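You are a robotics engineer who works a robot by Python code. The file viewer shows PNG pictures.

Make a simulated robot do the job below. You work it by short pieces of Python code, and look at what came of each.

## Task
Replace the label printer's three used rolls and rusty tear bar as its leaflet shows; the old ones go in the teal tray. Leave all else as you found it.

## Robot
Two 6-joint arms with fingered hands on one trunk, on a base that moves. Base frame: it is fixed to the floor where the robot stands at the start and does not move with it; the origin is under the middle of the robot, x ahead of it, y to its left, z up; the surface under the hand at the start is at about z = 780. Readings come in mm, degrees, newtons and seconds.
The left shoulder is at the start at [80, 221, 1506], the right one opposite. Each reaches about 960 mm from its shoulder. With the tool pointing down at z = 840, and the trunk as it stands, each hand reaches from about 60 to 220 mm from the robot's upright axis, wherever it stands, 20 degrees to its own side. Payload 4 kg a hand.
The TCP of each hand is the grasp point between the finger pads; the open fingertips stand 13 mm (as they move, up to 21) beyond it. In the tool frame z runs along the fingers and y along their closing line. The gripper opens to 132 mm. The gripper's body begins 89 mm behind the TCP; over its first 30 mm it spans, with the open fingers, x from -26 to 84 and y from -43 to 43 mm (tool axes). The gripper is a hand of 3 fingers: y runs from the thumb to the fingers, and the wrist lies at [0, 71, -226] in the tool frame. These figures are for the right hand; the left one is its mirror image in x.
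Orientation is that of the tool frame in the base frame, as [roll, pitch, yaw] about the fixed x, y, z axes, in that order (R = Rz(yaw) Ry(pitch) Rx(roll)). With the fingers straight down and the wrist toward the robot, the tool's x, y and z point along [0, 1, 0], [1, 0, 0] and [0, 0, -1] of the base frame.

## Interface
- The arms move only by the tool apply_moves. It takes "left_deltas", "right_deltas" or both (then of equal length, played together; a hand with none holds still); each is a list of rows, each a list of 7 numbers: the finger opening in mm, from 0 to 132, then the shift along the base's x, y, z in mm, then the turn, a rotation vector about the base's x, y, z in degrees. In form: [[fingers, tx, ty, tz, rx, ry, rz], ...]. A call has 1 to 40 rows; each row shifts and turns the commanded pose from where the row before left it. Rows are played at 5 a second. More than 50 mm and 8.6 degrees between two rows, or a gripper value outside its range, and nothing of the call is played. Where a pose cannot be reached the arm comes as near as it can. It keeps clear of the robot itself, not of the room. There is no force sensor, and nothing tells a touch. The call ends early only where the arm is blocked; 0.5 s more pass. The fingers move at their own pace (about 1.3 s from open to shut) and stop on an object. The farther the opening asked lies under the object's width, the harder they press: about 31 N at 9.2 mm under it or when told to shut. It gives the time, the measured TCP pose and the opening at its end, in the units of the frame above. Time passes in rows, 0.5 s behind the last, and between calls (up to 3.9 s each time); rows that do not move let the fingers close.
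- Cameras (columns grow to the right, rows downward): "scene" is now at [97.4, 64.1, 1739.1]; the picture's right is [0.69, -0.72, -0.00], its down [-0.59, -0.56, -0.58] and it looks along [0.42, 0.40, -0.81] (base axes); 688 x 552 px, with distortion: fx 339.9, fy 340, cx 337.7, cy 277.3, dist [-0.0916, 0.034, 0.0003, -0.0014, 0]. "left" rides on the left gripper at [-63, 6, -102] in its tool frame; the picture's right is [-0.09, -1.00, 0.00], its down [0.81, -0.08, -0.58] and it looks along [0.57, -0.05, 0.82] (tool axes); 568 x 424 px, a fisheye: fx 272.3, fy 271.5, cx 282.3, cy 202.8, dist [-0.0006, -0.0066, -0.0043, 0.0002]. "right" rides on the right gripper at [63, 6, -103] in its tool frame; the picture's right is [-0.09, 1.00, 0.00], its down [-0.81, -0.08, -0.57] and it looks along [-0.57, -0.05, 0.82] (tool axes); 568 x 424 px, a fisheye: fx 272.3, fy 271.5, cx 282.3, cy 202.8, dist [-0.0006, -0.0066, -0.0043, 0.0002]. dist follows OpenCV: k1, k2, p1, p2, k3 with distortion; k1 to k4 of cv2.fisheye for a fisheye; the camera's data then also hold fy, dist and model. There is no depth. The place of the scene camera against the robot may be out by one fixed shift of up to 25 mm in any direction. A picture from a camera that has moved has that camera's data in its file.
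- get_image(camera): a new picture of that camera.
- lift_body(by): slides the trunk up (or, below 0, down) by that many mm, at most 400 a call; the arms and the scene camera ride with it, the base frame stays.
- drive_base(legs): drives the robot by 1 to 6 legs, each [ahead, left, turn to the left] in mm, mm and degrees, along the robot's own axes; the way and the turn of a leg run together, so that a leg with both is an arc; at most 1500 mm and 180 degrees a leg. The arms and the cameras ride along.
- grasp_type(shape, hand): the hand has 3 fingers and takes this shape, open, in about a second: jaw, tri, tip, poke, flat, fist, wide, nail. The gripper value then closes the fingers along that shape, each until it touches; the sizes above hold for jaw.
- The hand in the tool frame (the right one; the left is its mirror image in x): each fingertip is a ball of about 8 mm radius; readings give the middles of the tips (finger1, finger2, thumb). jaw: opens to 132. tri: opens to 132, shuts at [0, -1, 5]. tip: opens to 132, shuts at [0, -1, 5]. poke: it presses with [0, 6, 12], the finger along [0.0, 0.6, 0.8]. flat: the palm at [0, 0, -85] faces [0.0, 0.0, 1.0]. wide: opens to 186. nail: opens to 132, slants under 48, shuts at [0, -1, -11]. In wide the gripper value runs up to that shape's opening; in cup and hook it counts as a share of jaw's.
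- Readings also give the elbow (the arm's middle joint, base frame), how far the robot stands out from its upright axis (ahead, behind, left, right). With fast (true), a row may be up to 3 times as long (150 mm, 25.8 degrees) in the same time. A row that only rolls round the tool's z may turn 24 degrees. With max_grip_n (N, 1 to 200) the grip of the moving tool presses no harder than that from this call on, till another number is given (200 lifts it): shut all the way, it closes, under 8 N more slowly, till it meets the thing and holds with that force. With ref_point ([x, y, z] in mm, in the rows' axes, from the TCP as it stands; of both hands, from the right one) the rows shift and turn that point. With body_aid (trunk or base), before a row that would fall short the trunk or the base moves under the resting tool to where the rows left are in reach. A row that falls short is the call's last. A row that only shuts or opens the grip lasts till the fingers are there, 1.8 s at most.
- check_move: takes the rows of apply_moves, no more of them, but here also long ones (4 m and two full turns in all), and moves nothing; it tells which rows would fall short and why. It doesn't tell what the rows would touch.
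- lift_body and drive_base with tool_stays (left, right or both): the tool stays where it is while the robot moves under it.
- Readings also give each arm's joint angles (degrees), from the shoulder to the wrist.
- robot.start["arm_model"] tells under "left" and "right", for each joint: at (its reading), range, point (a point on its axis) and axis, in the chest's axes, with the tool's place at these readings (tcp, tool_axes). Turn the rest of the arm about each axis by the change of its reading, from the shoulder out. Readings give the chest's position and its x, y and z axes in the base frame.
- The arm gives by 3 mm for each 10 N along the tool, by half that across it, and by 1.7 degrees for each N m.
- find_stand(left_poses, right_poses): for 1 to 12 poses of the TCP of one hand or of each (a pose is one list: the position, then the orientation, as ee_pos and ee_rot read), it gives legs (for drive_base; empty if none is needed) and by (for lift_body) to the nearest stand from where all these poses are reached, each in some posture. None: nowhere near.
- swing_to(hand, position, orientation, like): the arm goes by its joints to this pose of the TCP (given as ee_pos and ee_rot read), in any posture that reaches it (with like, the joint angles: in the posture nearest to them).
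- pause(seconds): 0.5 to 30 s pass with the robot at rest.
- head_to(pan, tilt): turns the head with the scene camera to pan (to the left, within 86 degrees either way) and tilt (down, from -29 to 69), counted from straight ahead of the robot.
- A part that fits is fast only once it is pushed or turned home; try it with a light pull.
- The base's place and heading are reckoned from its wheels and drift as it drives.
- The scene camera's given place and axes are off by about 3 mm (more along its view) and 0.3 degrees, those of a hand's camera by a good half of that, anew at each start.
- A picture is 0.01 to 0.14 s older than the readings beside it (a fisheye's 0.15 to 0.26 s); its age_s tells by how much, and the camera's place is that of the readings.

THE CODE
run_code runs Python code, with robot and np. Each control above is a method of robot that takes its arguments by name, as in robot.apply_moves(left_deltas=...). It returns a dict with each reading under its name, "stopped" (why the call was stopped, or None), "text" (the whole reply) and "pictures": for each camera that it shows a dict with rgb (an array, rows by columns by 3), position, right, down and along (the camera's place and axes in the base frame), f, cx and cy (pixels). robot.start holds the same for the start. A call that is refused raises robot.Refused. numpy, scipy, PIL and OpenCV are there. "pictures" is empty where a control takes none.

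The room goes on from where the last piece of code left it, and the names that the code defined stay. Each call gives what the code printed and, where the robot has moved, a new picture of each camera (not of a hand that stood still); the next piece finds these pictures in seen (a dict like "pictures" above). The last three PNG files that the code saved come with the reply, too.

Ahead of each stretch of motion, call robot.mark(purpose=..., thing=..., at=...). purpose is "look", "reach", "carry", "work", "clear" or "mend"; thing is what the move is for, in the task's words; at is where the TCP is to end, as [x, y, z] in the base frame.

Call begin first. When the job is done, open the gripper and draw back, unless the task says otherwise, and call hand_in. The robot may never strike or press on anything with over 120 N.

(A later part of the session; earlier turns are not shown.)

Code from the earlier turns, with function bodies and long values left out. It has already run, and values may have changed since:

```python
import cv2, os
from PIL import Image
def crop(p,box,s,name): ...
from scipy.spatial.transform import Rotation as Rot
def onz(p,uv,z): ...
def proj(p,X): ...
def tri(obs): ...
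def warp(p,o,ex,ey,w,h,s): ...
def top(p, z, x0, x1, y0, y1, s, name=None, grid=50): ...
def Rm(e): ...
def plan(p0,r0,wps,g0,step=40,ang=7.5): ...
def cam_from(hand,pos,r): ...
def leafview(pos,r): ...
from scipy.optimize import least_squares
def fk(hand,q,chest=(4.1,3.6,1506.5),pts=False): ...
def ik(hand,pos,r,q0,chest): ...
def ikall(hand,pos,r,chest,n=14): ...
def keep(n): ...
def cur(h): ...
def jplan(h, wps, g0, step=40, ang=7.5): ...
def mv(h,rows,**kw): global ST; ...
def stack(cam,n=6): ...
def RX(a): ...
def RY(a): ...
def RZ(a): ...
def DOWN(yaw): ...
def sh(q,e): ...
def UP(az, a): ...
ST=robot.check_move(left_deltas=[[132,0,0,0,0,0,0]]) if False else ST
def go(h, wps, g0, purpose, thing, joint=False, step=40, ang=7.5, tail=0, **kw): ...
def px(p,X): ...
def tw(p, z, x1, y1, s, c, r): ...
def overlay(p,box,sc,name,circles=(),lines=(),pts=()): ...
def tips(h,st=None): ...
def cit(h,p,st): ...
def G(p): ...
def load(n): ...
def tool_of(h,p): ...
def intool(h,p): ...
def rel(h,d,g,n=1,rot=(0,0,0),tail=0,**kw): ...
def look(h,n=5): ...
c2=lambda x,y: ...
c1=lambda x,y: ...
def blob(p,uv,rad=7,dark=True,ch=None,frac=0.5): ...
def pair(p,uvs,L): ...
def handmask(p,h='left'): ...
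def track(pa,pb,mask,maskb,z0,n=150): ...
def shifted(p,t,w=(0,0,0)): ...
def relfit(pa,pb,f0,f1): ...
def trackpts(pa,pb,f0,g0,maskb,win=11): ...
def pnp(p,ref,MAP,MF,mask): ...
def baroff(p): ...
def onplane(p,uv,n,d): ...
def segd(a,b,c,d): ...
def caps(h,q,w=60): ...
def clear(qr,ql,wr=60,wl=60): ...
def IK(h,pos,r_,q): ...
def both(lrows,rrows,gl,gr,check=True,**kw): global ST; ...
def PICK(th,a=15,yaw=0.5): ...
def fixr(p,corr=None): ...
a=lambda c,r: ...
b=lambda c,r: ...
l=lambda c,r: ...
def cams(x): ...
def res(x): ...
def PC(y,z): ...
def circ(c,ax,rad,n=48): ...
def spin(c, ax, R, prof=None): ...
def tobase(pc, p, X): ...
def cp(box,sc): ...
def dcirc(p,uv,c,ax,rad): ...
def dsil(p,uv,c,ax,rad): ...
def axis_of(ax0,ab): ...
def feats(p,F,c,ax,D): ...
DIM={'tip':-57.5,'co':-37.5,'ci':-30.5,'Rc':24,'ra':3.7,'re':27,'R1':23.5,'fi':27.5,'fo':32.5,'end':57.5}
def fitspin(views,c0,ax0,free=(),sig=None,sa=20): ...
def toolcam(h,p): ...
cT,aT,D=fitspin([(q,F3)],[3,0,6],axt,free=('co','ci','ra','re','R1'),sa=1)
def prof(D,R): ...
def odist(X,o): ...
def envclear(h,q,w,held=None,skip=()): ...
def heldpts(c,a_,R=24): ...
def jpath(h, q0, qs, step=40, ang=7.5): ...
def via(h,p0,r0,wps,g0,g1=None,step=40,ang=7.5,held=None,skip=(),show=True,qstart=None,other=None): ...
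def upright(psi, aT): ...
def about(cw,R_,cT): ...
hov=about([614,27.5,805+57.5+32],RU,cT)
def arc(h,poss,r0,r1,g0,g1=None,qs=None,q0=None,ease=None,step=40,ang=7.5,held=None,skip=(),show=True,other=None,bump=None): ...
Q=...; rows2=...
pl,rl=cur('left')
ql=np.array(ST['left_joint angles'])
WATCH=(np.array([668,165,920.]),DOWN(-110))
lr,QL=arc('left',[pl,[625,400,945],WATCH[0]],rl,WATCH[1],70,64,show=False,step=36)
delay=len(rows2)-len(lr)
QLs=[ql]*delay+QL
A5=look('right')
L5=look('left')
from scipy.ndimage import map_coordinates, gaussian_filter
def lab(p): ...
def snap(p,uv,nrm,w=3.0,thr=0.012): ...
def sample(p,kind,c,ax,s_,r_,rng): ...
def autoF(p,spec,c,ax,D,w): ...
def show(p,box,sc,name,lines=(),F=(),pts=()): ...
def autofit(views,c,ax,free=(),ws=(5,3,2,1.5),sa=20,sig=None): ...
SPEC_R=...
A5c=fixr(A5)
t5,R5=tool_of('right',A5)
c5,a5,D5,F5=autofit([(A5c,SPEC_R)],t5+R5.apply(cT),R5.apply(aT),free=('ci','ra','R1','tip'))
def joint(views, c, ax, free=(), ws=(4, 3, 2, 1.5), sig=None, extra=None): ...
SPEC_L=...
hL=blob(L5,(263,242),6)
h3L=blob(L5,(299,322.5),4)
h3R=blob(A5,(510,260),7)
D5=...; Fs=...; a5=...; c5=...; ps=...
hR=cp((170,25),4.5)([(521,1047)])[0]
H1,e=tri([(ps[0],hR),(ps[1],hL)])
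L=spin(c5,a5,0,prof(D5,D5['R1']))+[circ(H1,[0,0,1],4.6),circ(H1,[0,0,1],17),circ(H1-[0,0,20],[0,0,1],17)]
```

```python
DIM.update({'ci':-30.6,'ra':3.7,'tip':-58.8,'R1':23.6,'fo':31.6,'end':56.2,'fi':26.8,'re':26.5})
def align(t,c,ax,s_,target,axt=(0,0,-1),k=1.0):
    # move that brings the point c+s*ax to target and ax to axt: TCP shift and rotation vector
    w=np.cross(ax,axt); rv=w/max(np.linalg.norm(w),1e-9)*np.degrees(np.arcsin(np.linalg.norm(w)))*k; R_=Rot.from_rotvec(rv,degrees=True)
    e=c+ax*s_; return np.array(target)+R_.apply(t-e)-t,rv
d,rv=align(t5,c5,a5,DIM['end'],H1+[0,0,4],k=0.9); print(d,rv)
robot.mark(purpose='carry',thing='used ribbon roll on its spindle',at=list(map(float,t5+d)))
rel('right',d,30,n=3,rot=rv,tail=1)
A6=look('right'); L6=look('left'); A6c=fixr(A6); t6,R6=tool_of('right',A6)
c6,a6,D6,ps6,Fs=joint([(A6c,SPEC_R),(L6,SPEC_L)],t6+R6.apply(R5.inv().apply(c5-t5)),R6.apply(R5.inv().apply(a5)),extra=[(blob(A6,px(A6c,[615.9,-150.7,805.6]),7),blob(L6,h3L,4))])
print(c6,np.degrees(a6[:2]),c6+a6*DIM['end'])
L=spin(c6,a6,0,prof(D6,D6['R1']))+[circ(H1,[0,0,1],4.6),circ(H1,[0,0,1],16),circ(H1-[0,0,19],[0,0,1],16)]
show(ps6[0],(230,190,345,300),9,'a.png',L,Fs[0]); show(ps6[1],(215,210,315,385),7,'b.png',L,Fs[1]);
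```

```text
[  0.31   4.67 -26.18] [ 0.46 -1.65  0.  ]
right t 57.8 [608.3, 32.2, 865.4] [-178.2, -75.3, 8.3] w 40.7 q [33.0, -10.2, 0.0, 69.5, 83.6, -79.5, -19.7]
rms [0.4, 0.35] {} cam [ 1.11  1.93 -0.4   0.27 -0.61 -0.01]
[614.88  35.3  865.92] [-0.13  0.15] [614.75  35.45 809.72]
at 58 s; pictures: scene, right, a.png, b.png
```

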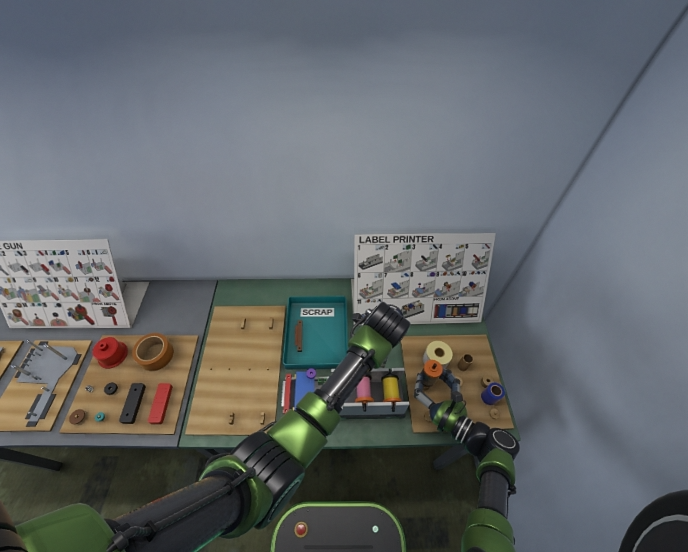

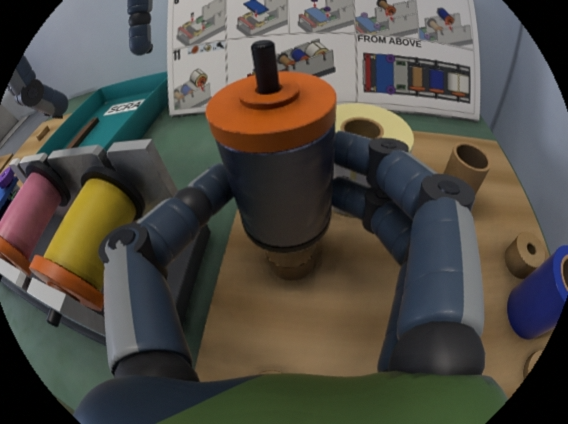

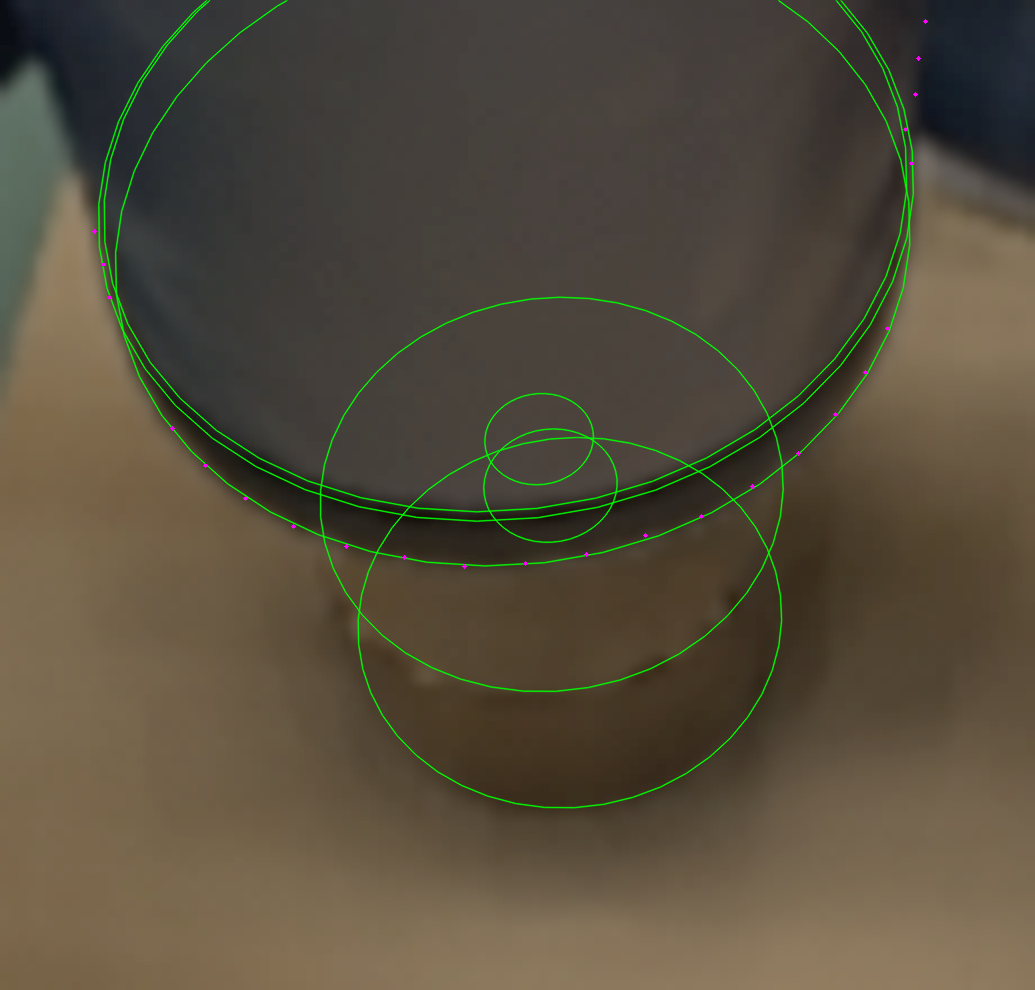

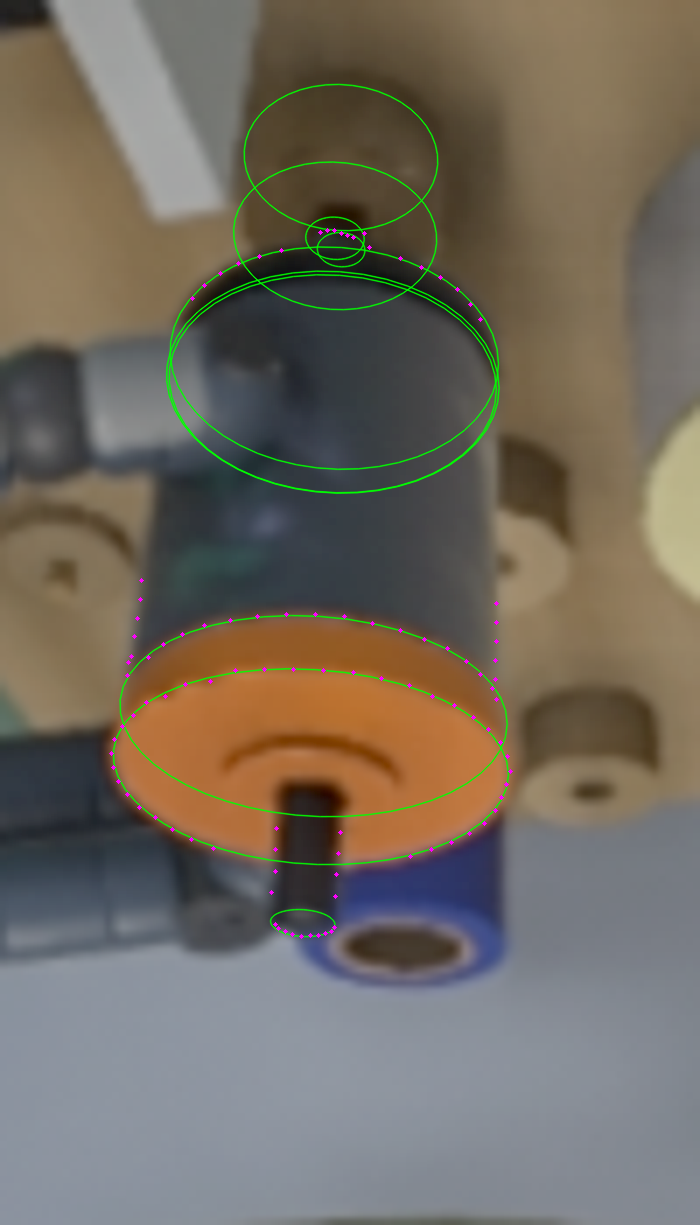

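```python
robot.mark(purpose='carry',thing='used ribbon roll on its spindle',at=[608,32.4,847])
mv('right',[[30,-0.3,0.1,-2.5,0,0,0],[30,0,0,-3,0,0,0],[30,0,0,-3.5,0,0,0],[30,0,0,-4.5,0,0,0],[30,0,0,-4.5,0,0,0],[30,0,0,0,0,0,0]])
A7=look('right'); L7=look('left'); A7c=fixr(A7); t7,R7=tool_of('right',A7)
SPEC_L2=SPEC_L[:6]
c7,a7,D7,ps7,Fs=joint([(A7c,SPEC_R),(L7,SPEC_L2)],t7+R7.apply(R6.inv().apply(c6-t6)),R7.apply(R6.inv().apply(a6)))
print(c7,np.degrees(a7[:2]),c7+a7*DIM['end'],R7.inv().apply(c7-t7),R6.inv().apply(c6-t6))
L=spin(c7,a7,0,prof(D7,D7['R1']))+[circ(H1,[0,0,1],16)]
show(ps7[1],(215,200,315,375),7,'b.png',L,Fs[1]);
```

```text
right t 59.4 [610.1, 31.6, 847.6] [-178.6, -75.2, 8.7] w 40.6 q [32.8, -8.0, 0.0, 63.7, 84.3, -78.9, -23.3]
rms [0.44, 0.34] {} cam [-0.04  0.62  4.22  0.96 -0.63 -0.01]
[614.82  35.81 848.21] [-0.44  0.25] [614.39  36.05 792.01] [ 1.83 -1.    5.33] [ 1.78 -1.    5.33]
at 59 s; pictures: scene, right, b.png
```

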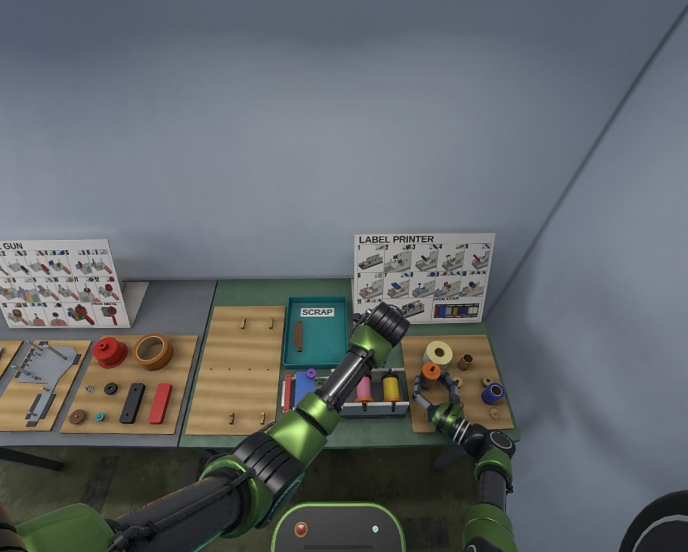

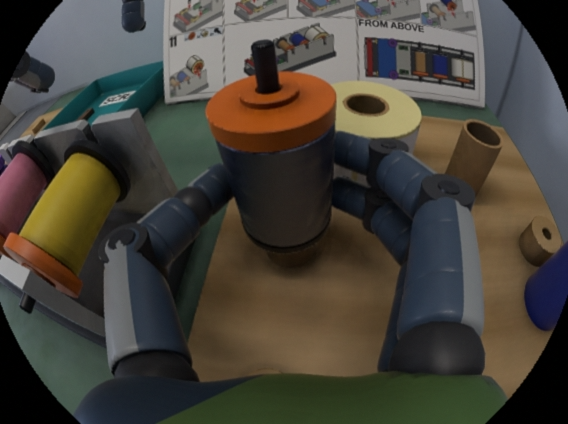

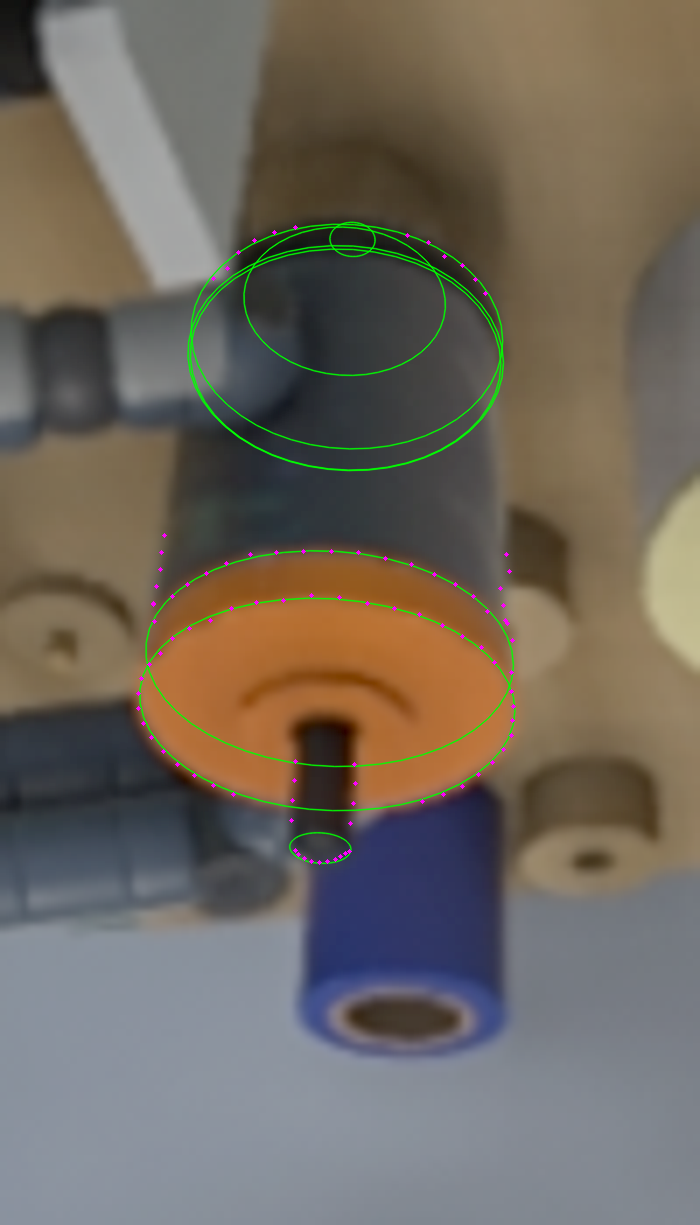

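```python
pl,rl=cur('left'); qr=np.array(ST['right_joint angles'])
RL=DOWN(-126)
lr,QL=arc('left',[pl,[630,75,932],[613,34,912]],rl,RL,64,66,show=True,step=30,other=qr)
print(clear(qr,IK('left',[613,34,886],RL,QL[-1])[0],41,62))
robot.mark(purpose='reach',thing='orange collar',at=[613,34,912])
both(lr+[[66,0,0,0,0,0,0]],[[30,0,0,-1.3,0,0,0],[30,0,0,-1.2,0,0,0]],66,30)
A8=look('right'); L8=look('left'); print(ST['left_fingertips'])
```

```text
[656. 139. 929.] [-40, 21, 0, 73, -13, -56, -159] (25, 'f1a', 'printer') (85, 'tha', 'f2a')
[645. 111. 931.] [-43, 22, 0, 71, -13, -56, -159] (27, 'f2a', 'printer') (69, 'tha', 'f2a')
[634.  84. 932.] [-46, 24, 0, 69, -12, -55, -160] (28, 'f1a', 'printer') (57, 'tha', 'f2a')
[623.  57. 927.] [-48, 26, 0, 65, -12, -52, -161] (24, 'f1a', 'printer') (49, 'tha', 'f2a')
[613.  34. 912.] [-50, 28, 0, 58, -12, -48, -161] (25, 'f1a', 'printer') (29, 'cam', 'f2a')
left 5 rows; ik err 0.0 env (24, 'f1a', 'printer') arms (29, 'cam', 'f2a') j6 56 j7 161
[(8, 'tha', 'f1a'), (12, 'f1a', 'tha'), (16, 'tha', 'f2a')]
left t 61.0 [614.7, 32.9, 911.2] [-179.9, -0.2, -125.8] w 65.2 q [-49.9, 29.0, 0.0, 57.5, -12.3, -47.8, -160.6]
right t 61.0 [610.5, 32.3, 845.4] [-178.6, -75.2, 8.8] w 40.3 q [32.7, -7.8, 0.0, 63.0, 84.4, -78.8, -23.8]
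[[-12.2, 40.2, 4.7], [12.0, 40.5, 5.4], [-0.3, -41.9, 3.6]]
at 61 s; pictures: scene, left
```

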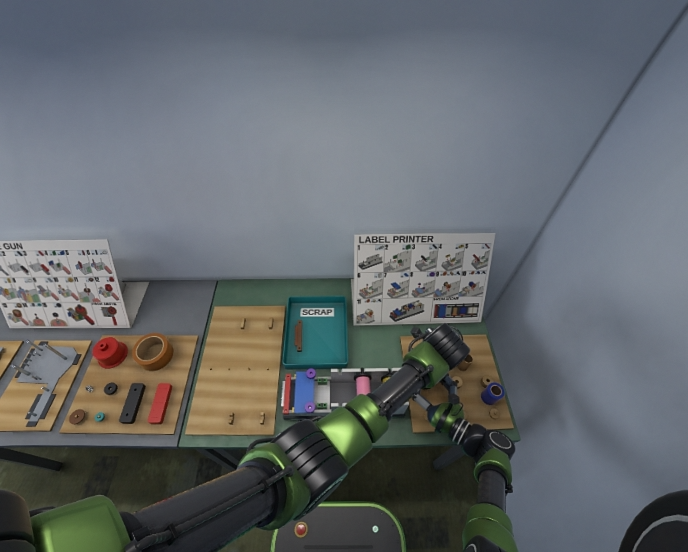

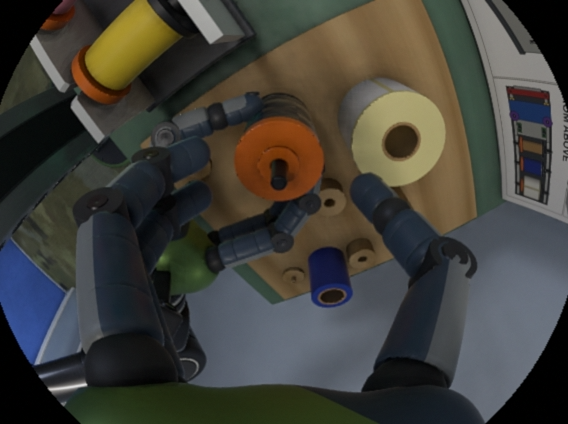

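```python
A8c=fixr(A8); t8,R8=tool_of('right',A8); tl8,Rl8=tool_of('left',L8)
c8,a8,D8,F8=autofit([(A8c,SPEC_R)],t8+R8.apply(R7.inv().apply(c7-t7)),R8.apply(R7.inv().apply(a7))); print(c8,np.degrees(a8[:2]),R8.inv().apply(c8-t8))
SPEC_T=[('c','co','Rc',[(-150,150)]),('c','tip','ra',[(100,260)]),('s',0,'ra',[(1,-55,-48),(-1,-55,-48)])]
cl,al,Dl,Fl=autofit([(L8,SPEC_T)],c8+[-1,-2,0],a8,sa=0.3,ws=(7,4,2,1.5)); print(cl,np.degrees(al[:2]),'collar mid in tool',Rl8.inv().apply(cl+al*(-34.4)-tl8),tl8)
show(L8,(200,80,400,260),6,'a.png',spin(cl,al,0,prof(Dl,23.6)),Fl[0]); Image.fromarray(A8['rgb']).resize((1136,848),Image.BICUBIC).save('b.png')
```

```text
rms px 0.4589976593183181 sd [0.08 0.06 0.06 0.07 0.08] {}
[615.76  34.83 846.07] [0.2  0.31] [ 1.71 -1.09  4.75]
rms px 0.6962165520347522 sd [0.22 0.28 0.36 0.22 0.24] {}
[612.09  34.02 849.09] [0.04 0.29] collar mid in tool [-0.12  2.15 28.13] [613.72  32.57 911.63]
at 61 s; pictures: a.png, b.png
```

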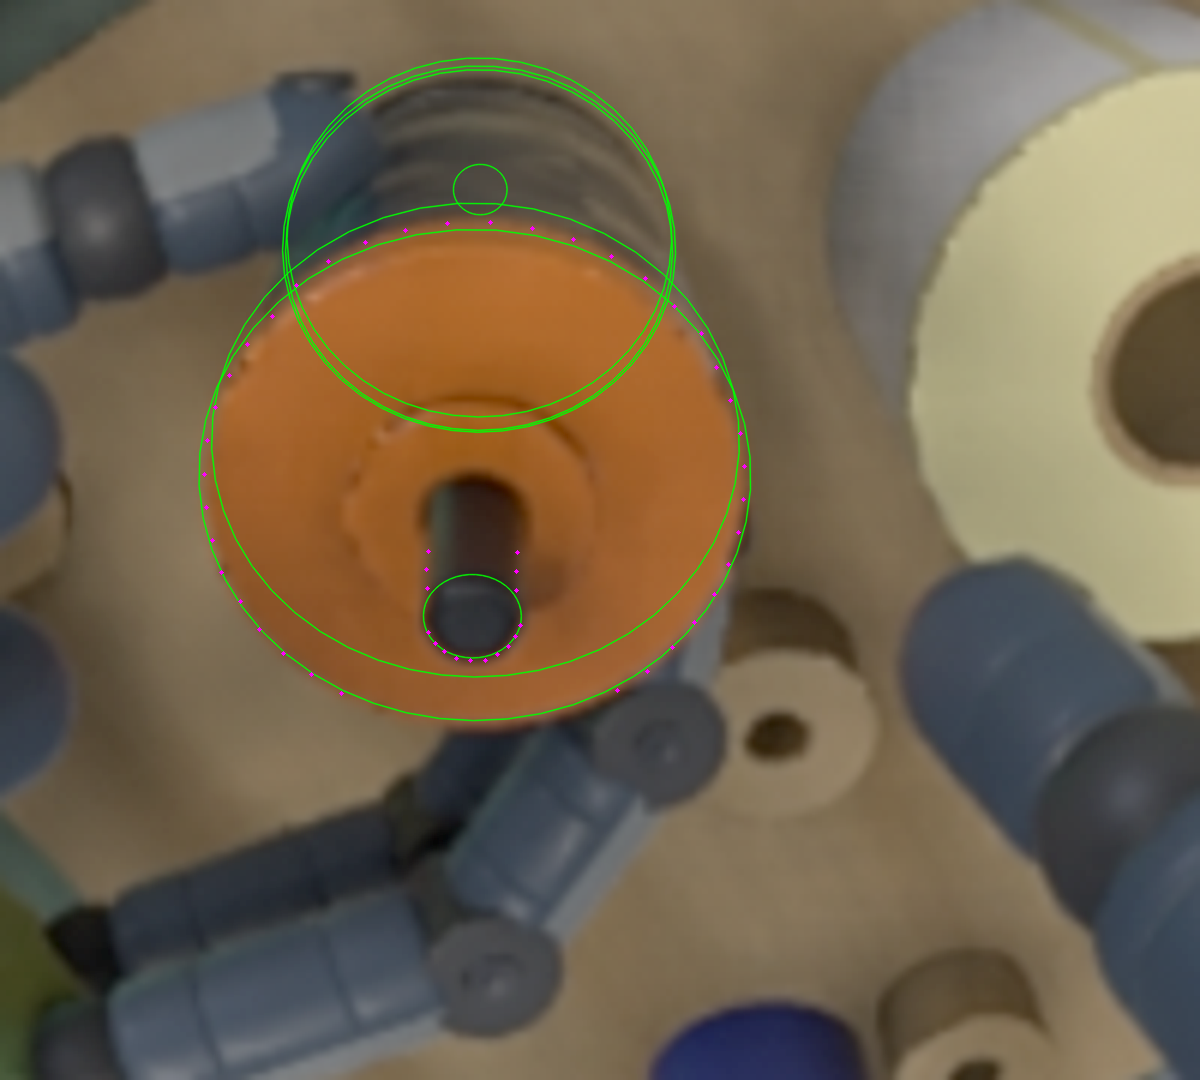

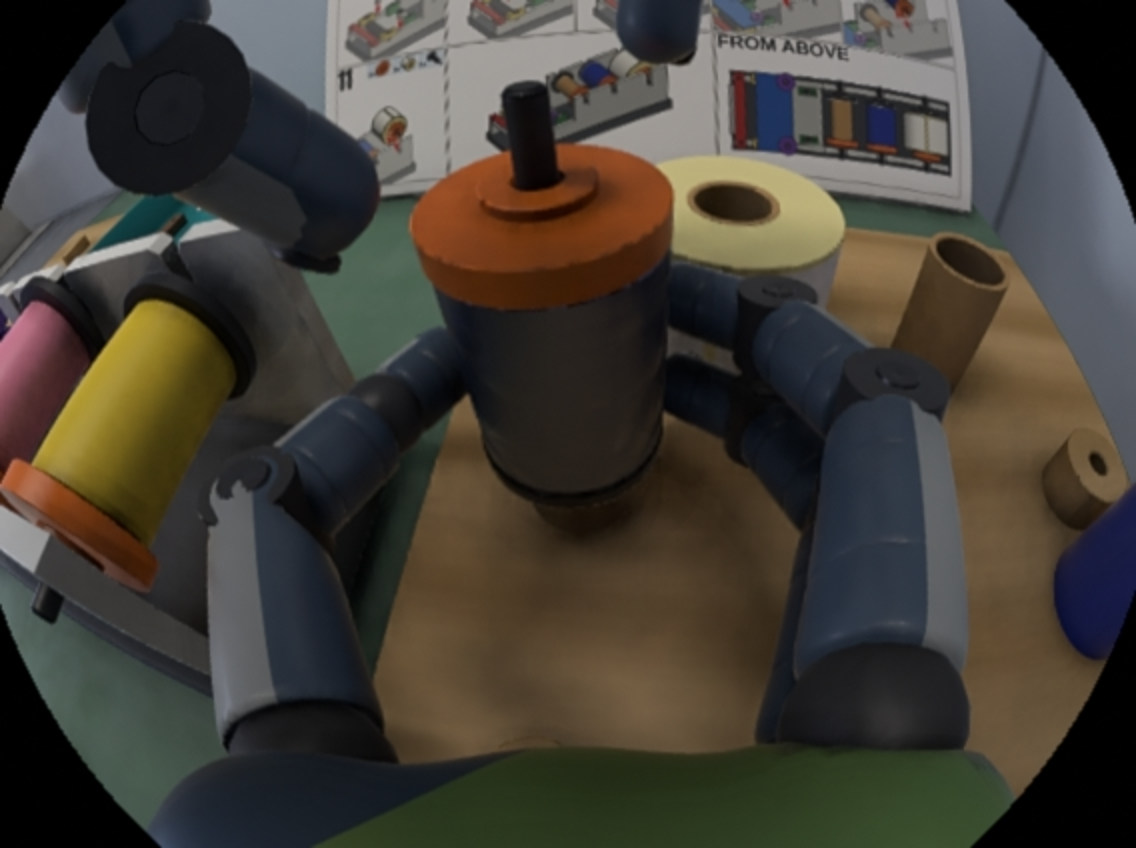

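```python
SPEC_T=[('c','co','Rc',[(85,160),(-160,-85)]),('c','ci','Rc',[(-60,60)]),('c','tip','ra',[(100,260)]),('s',0,'ra',[(1,-55,-48),(-1,-55,-48)])]
cl,al,Dl,Fl=autofit([(L8,SPEC_T)],cl+[-1,-1,-2],a8,sa=0.3,ws=(4,2,1.5)); print(cl,np.degrees(al[:2]),'collar mid in tool',Rl8.inv().apply(cl+al*(-34.4)-tl8),tl8)
show(L8,(200,80,400,260),6,'a.png',spin(cl,al,0,prof(Dl,23.6)),Fl[0])
overlay(A8c,(30,0,380,180),4,'b.png',circles=[(tl8+Rl8.apply(t),8) for t in ST['left_fingertips']]);
```

```text
rms px 0.24239459986942596 sd [0.17 0.19 0.22 0.22 0.24] {}
[610.73  31.56 846.14] [-0.14 -0.32] collar mid in tool [ 2.31  1.95 31.09] [613.72  32.57 911.63]
at 61 s; pictures: a.png, b.png
```

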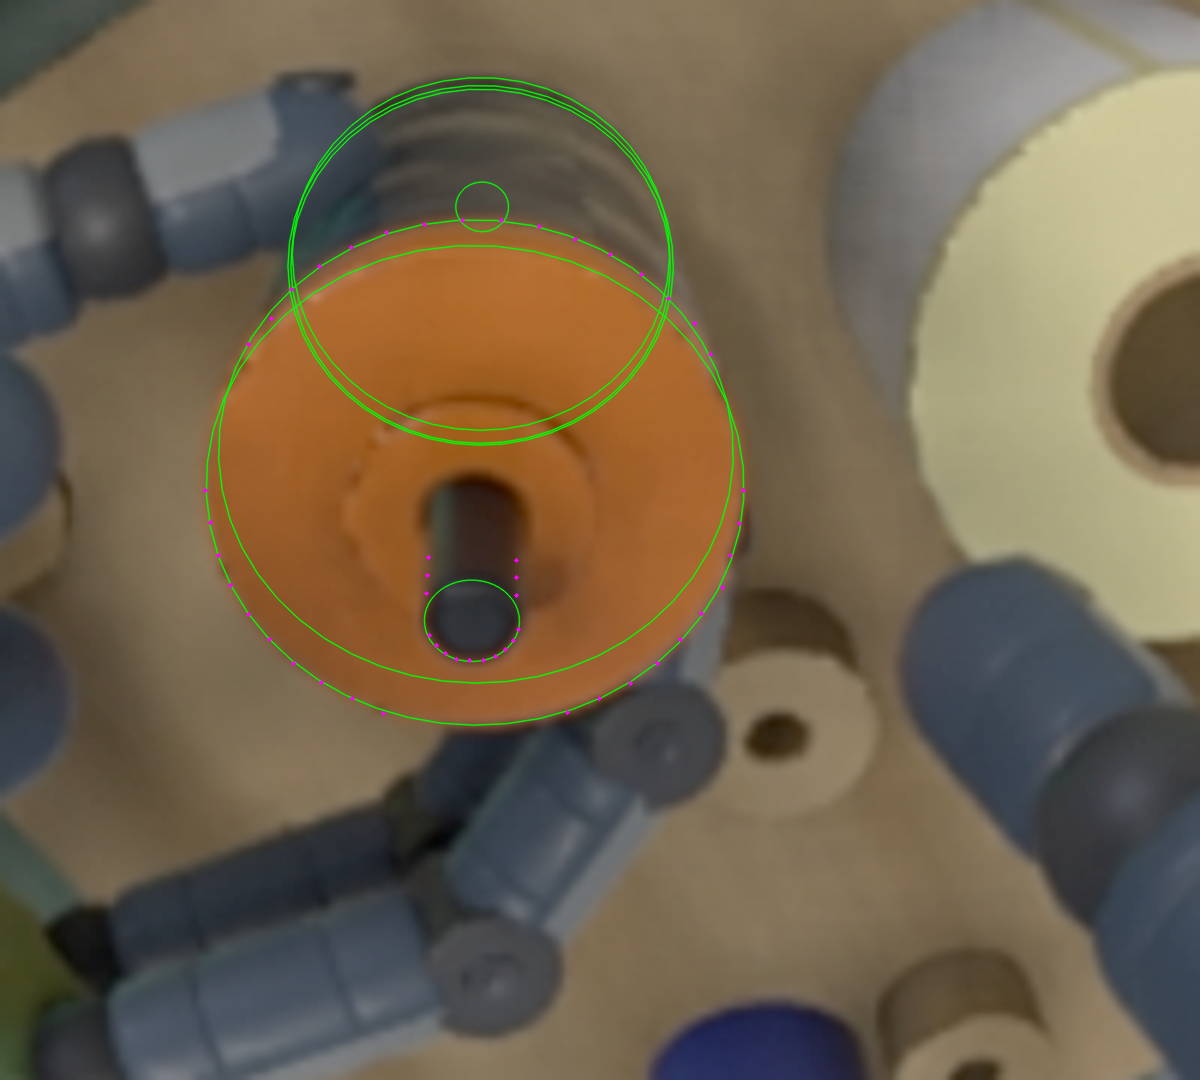

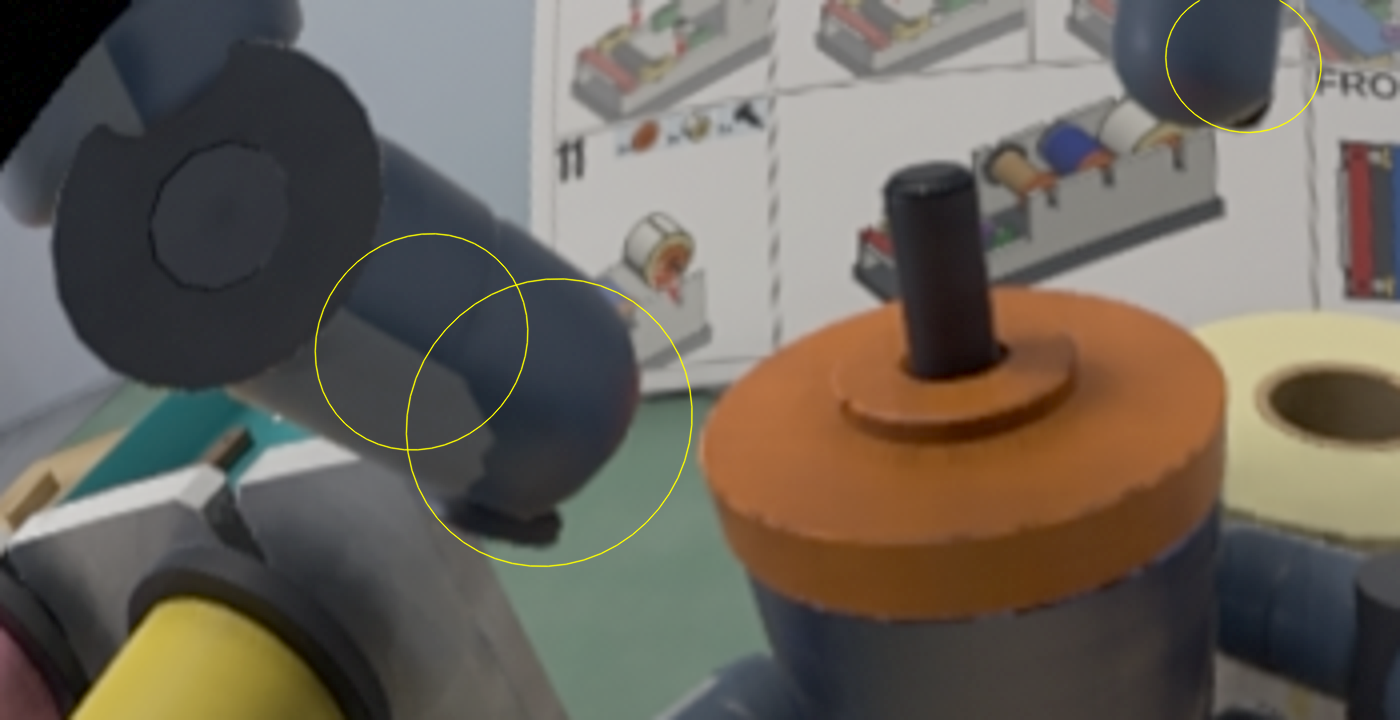

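```python
d=Rl8.apply([2.2,2.3,25.8]); print(d)
robot.mark(purpose='reach',thing='orange collar',at=list(map(float,tl8+d)))
mv('left',[[62,d[0],d[1],d[2]*.45,0,0,0],[58,0,0,d[2]*.35,0,0,0],[58,0,0,d[2]*.2,0,0,0],[58,0,0,0,0,0,0]])
A9=look('right'); L9=look('left'); tl9,Rl9=tool_of('left',L9)
cl,al,Dl,Fl=autofit([(L9,SPEC_T)],tl9+Rl9.apply([0,0,5.3+34.4]),al,sa=0.3,ws=(5,3,2,1.5)); print('collar mid in tool',Rl9.inv().apply(cl+al*(-34.4)-tl9),ST['left_fingertips'])
show(L9,(170,90,400,270),5,'a.png',spin(cl,al,0,prof(Dl,23.6)),Fl[0]); overlay(A9,(60,0,420,260),3.6,'b.png');
```

```text
[ -3.13  -0.5  -25.8 ]
left t 62.1 [611.4, 32.2, 885.2] [-179.9, -0.3, -125.8] w 57.6 q [-50.2, 29.7, 0.0, 51.7, -13.5, -42.9, -158.6]
rms px 0.2523577112094199 sd [0.13 0.14 0.15 0.16 0.17] {}
collar mid in tool [-2.12 -0.1   4.21] [[-12.3, 36.0, 4.6], [12.2, 35.4, 5.1], [-0.5, -38.3, 4.1]]
at 62 s; pictures: scene, left, a.png, b.png
```

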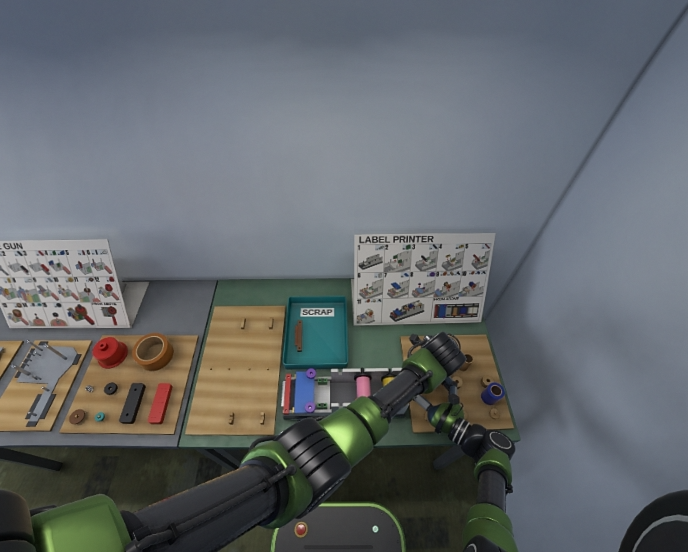

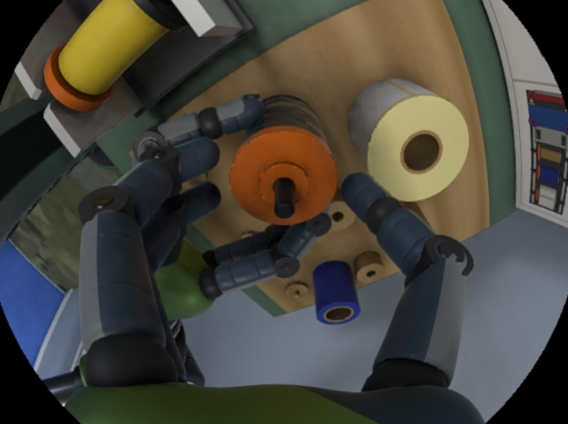

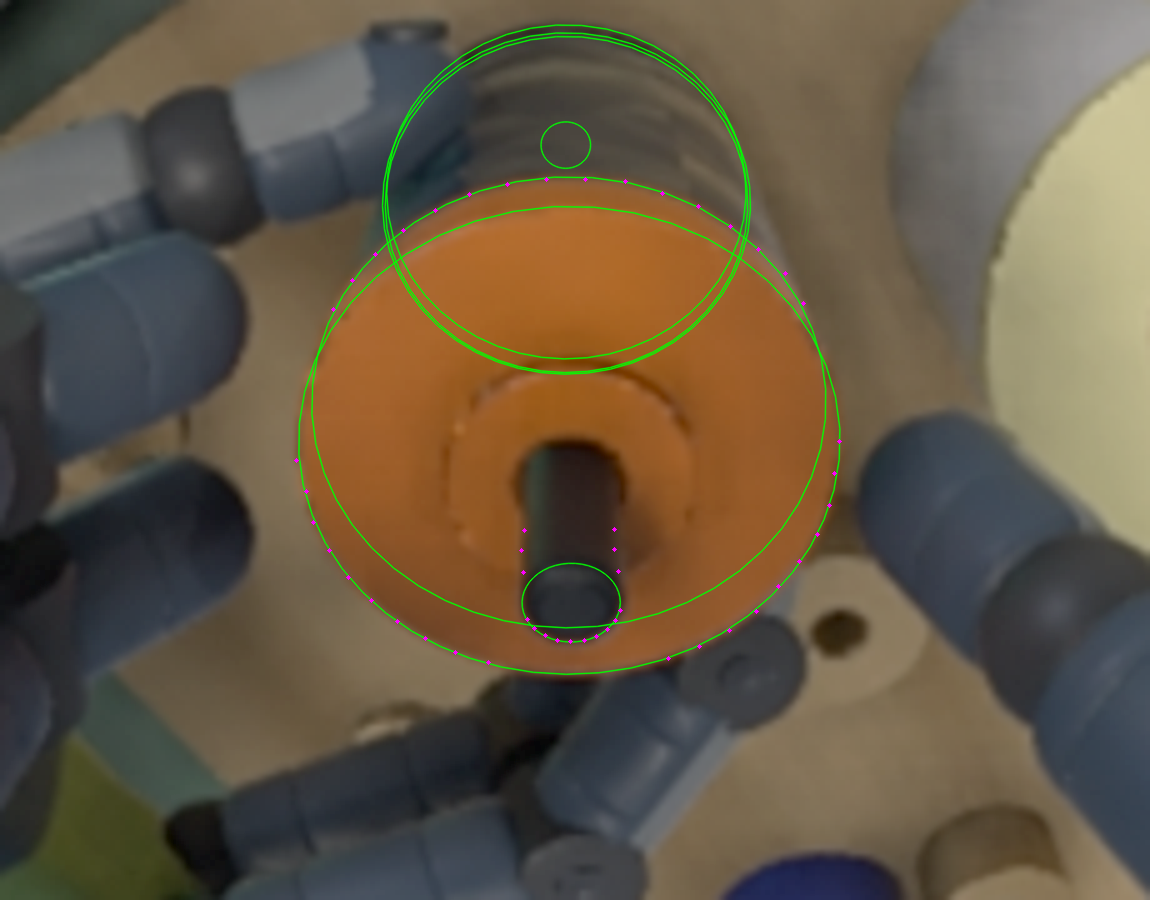

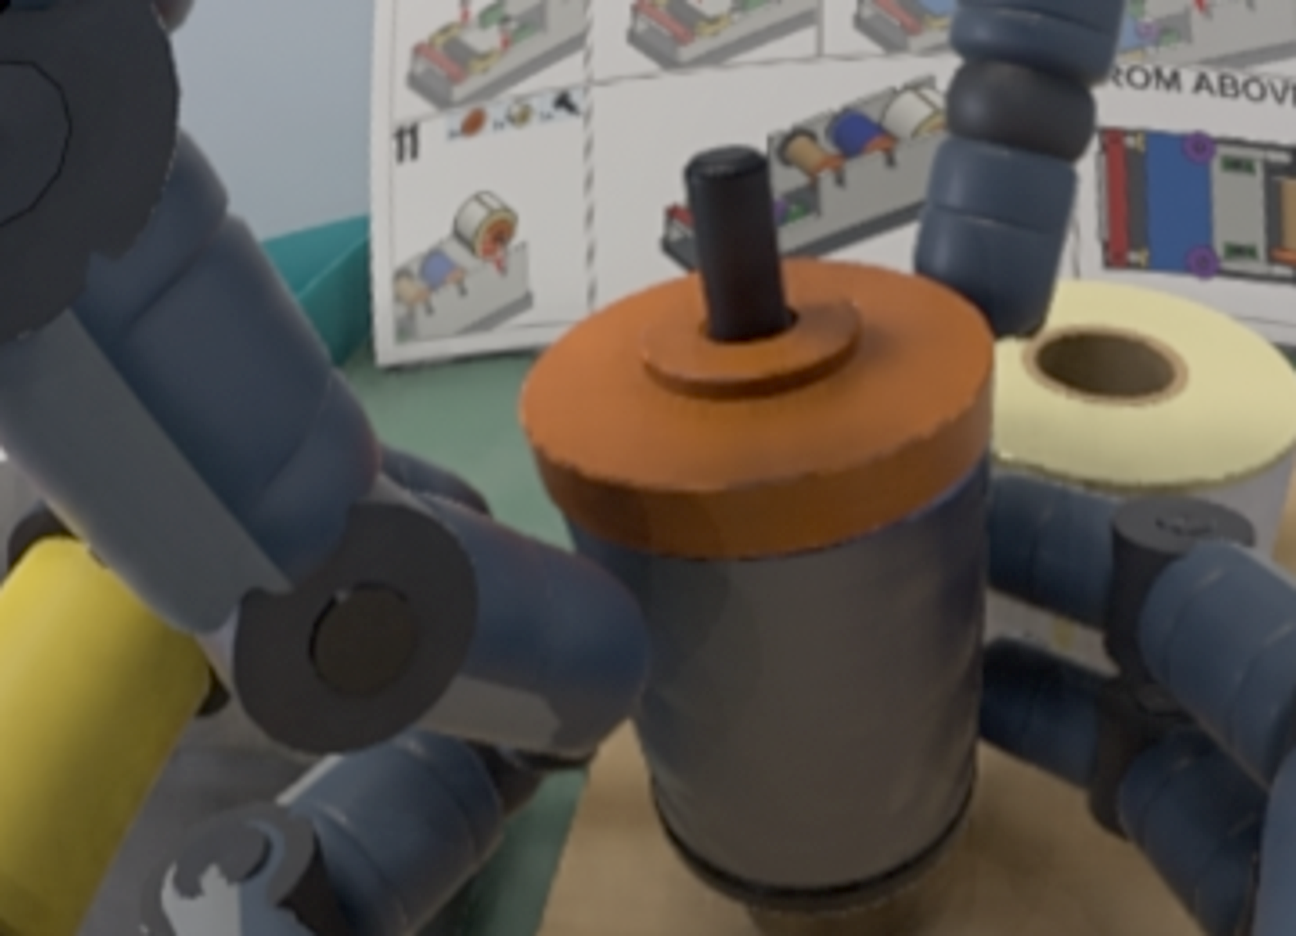

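```python
A9c=fixr(A9); cm=Rl9.inv().apply(cl+al*(-34.4)-tl9); colR=c8+a8*(-34.4)+(A9c['position']-A8c['position'])
overlay(A9c,(60,0,420,260),3.6,'b.png',circles=[(colR+Rl9.apply(np.array(t)-cm),7.5) for t in ST['left_fingertips']],lines=spin(c8+(A9c['position']-A8c['position']),a8,0,prof(DIM,23.6)));
```

```text
at 62 s; pictures: b.png
```

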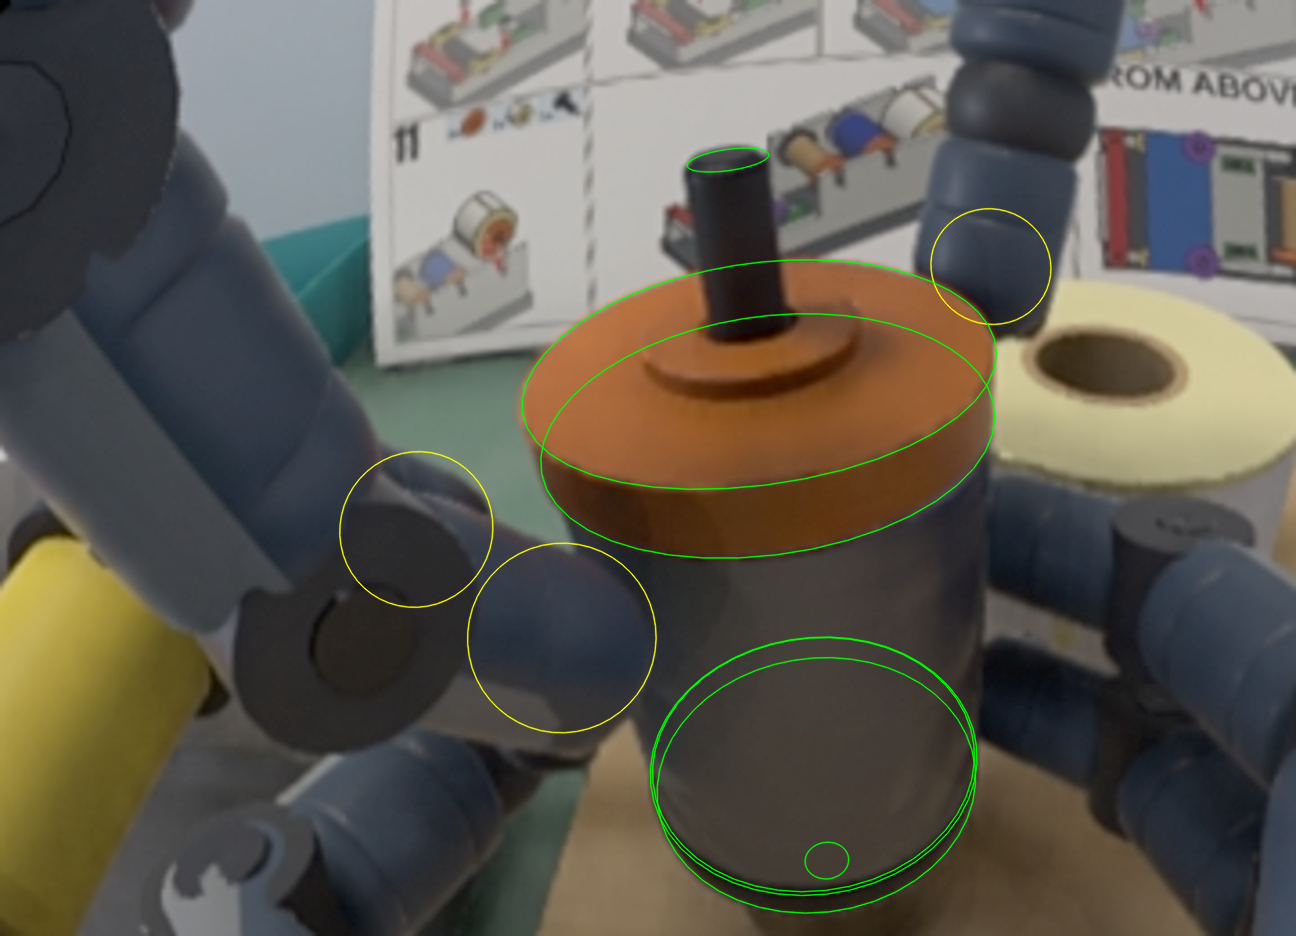

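```python
d=Rl9.apply([-2.5,0.2,-1.8])
robot.mark(purpose='reach',thing='orange collar',at=list(map(float,tl9+d)))
mv('left',[[54,*d,0,0,0],[54,0,0,0,0,0,0],[30,0,0,0,0,0,0],[30,0,0,0,0,0,0]],max_grip_n=22)
A10=look('right'); L10=look('left'); tl10,Rl10=tool_of('left',L10)
SPEC_T2=[('c','co','Rc',[(115,160),(-160,-115)]),('c','ci','Rc',[(-50,50)]),('c','tip','ra',[(100,260)]),('s',0,'ra',[(1,-55,-48),(-1,-55,-48)])]
cl10,al10,Dl,Fl=autofit([(L10,SPEC_T2)],tl10+Rl10.apply([0,0,5.5+34.4]),al,sa=0.3,ws=(4,3,2,1.5)); print('collar mid in tool',Rl10.inv().apply(cl10+al10*(-34.4)-tl10),ST['left_fingertips'],ST['right_ee_pos'],ST['right_gripper_width'])
show(L10,(170,90,400,270),5,'a.png',spin(cl10,al10,0,prof(Dl,23.6)),Fl[0]); overlay(A10,(60,0,420,260),3.6,'b.png');
```

```text
left t 63.8 [614.7, 34.4, 885.6] [-179.9, -0.3, -125.8] w 41.3 q [-49.9, 29.7, 0.0, 52.0, -13.2, -43.0, -159.1]
rms px 0.17692101285668083 sd [0.18 0.18 0.17 0.22 0.22] {}
collar mid in tool [1.25 2.17 4.54] [[-12.4, 27.1, 4.5], [11.8, 28.1, 5.1], [0.7, -28.0, 3.0]] [609.4, 32.7, 845.4] 40.6
at 64 s; pictures: scene, left, a.png, b.png
```

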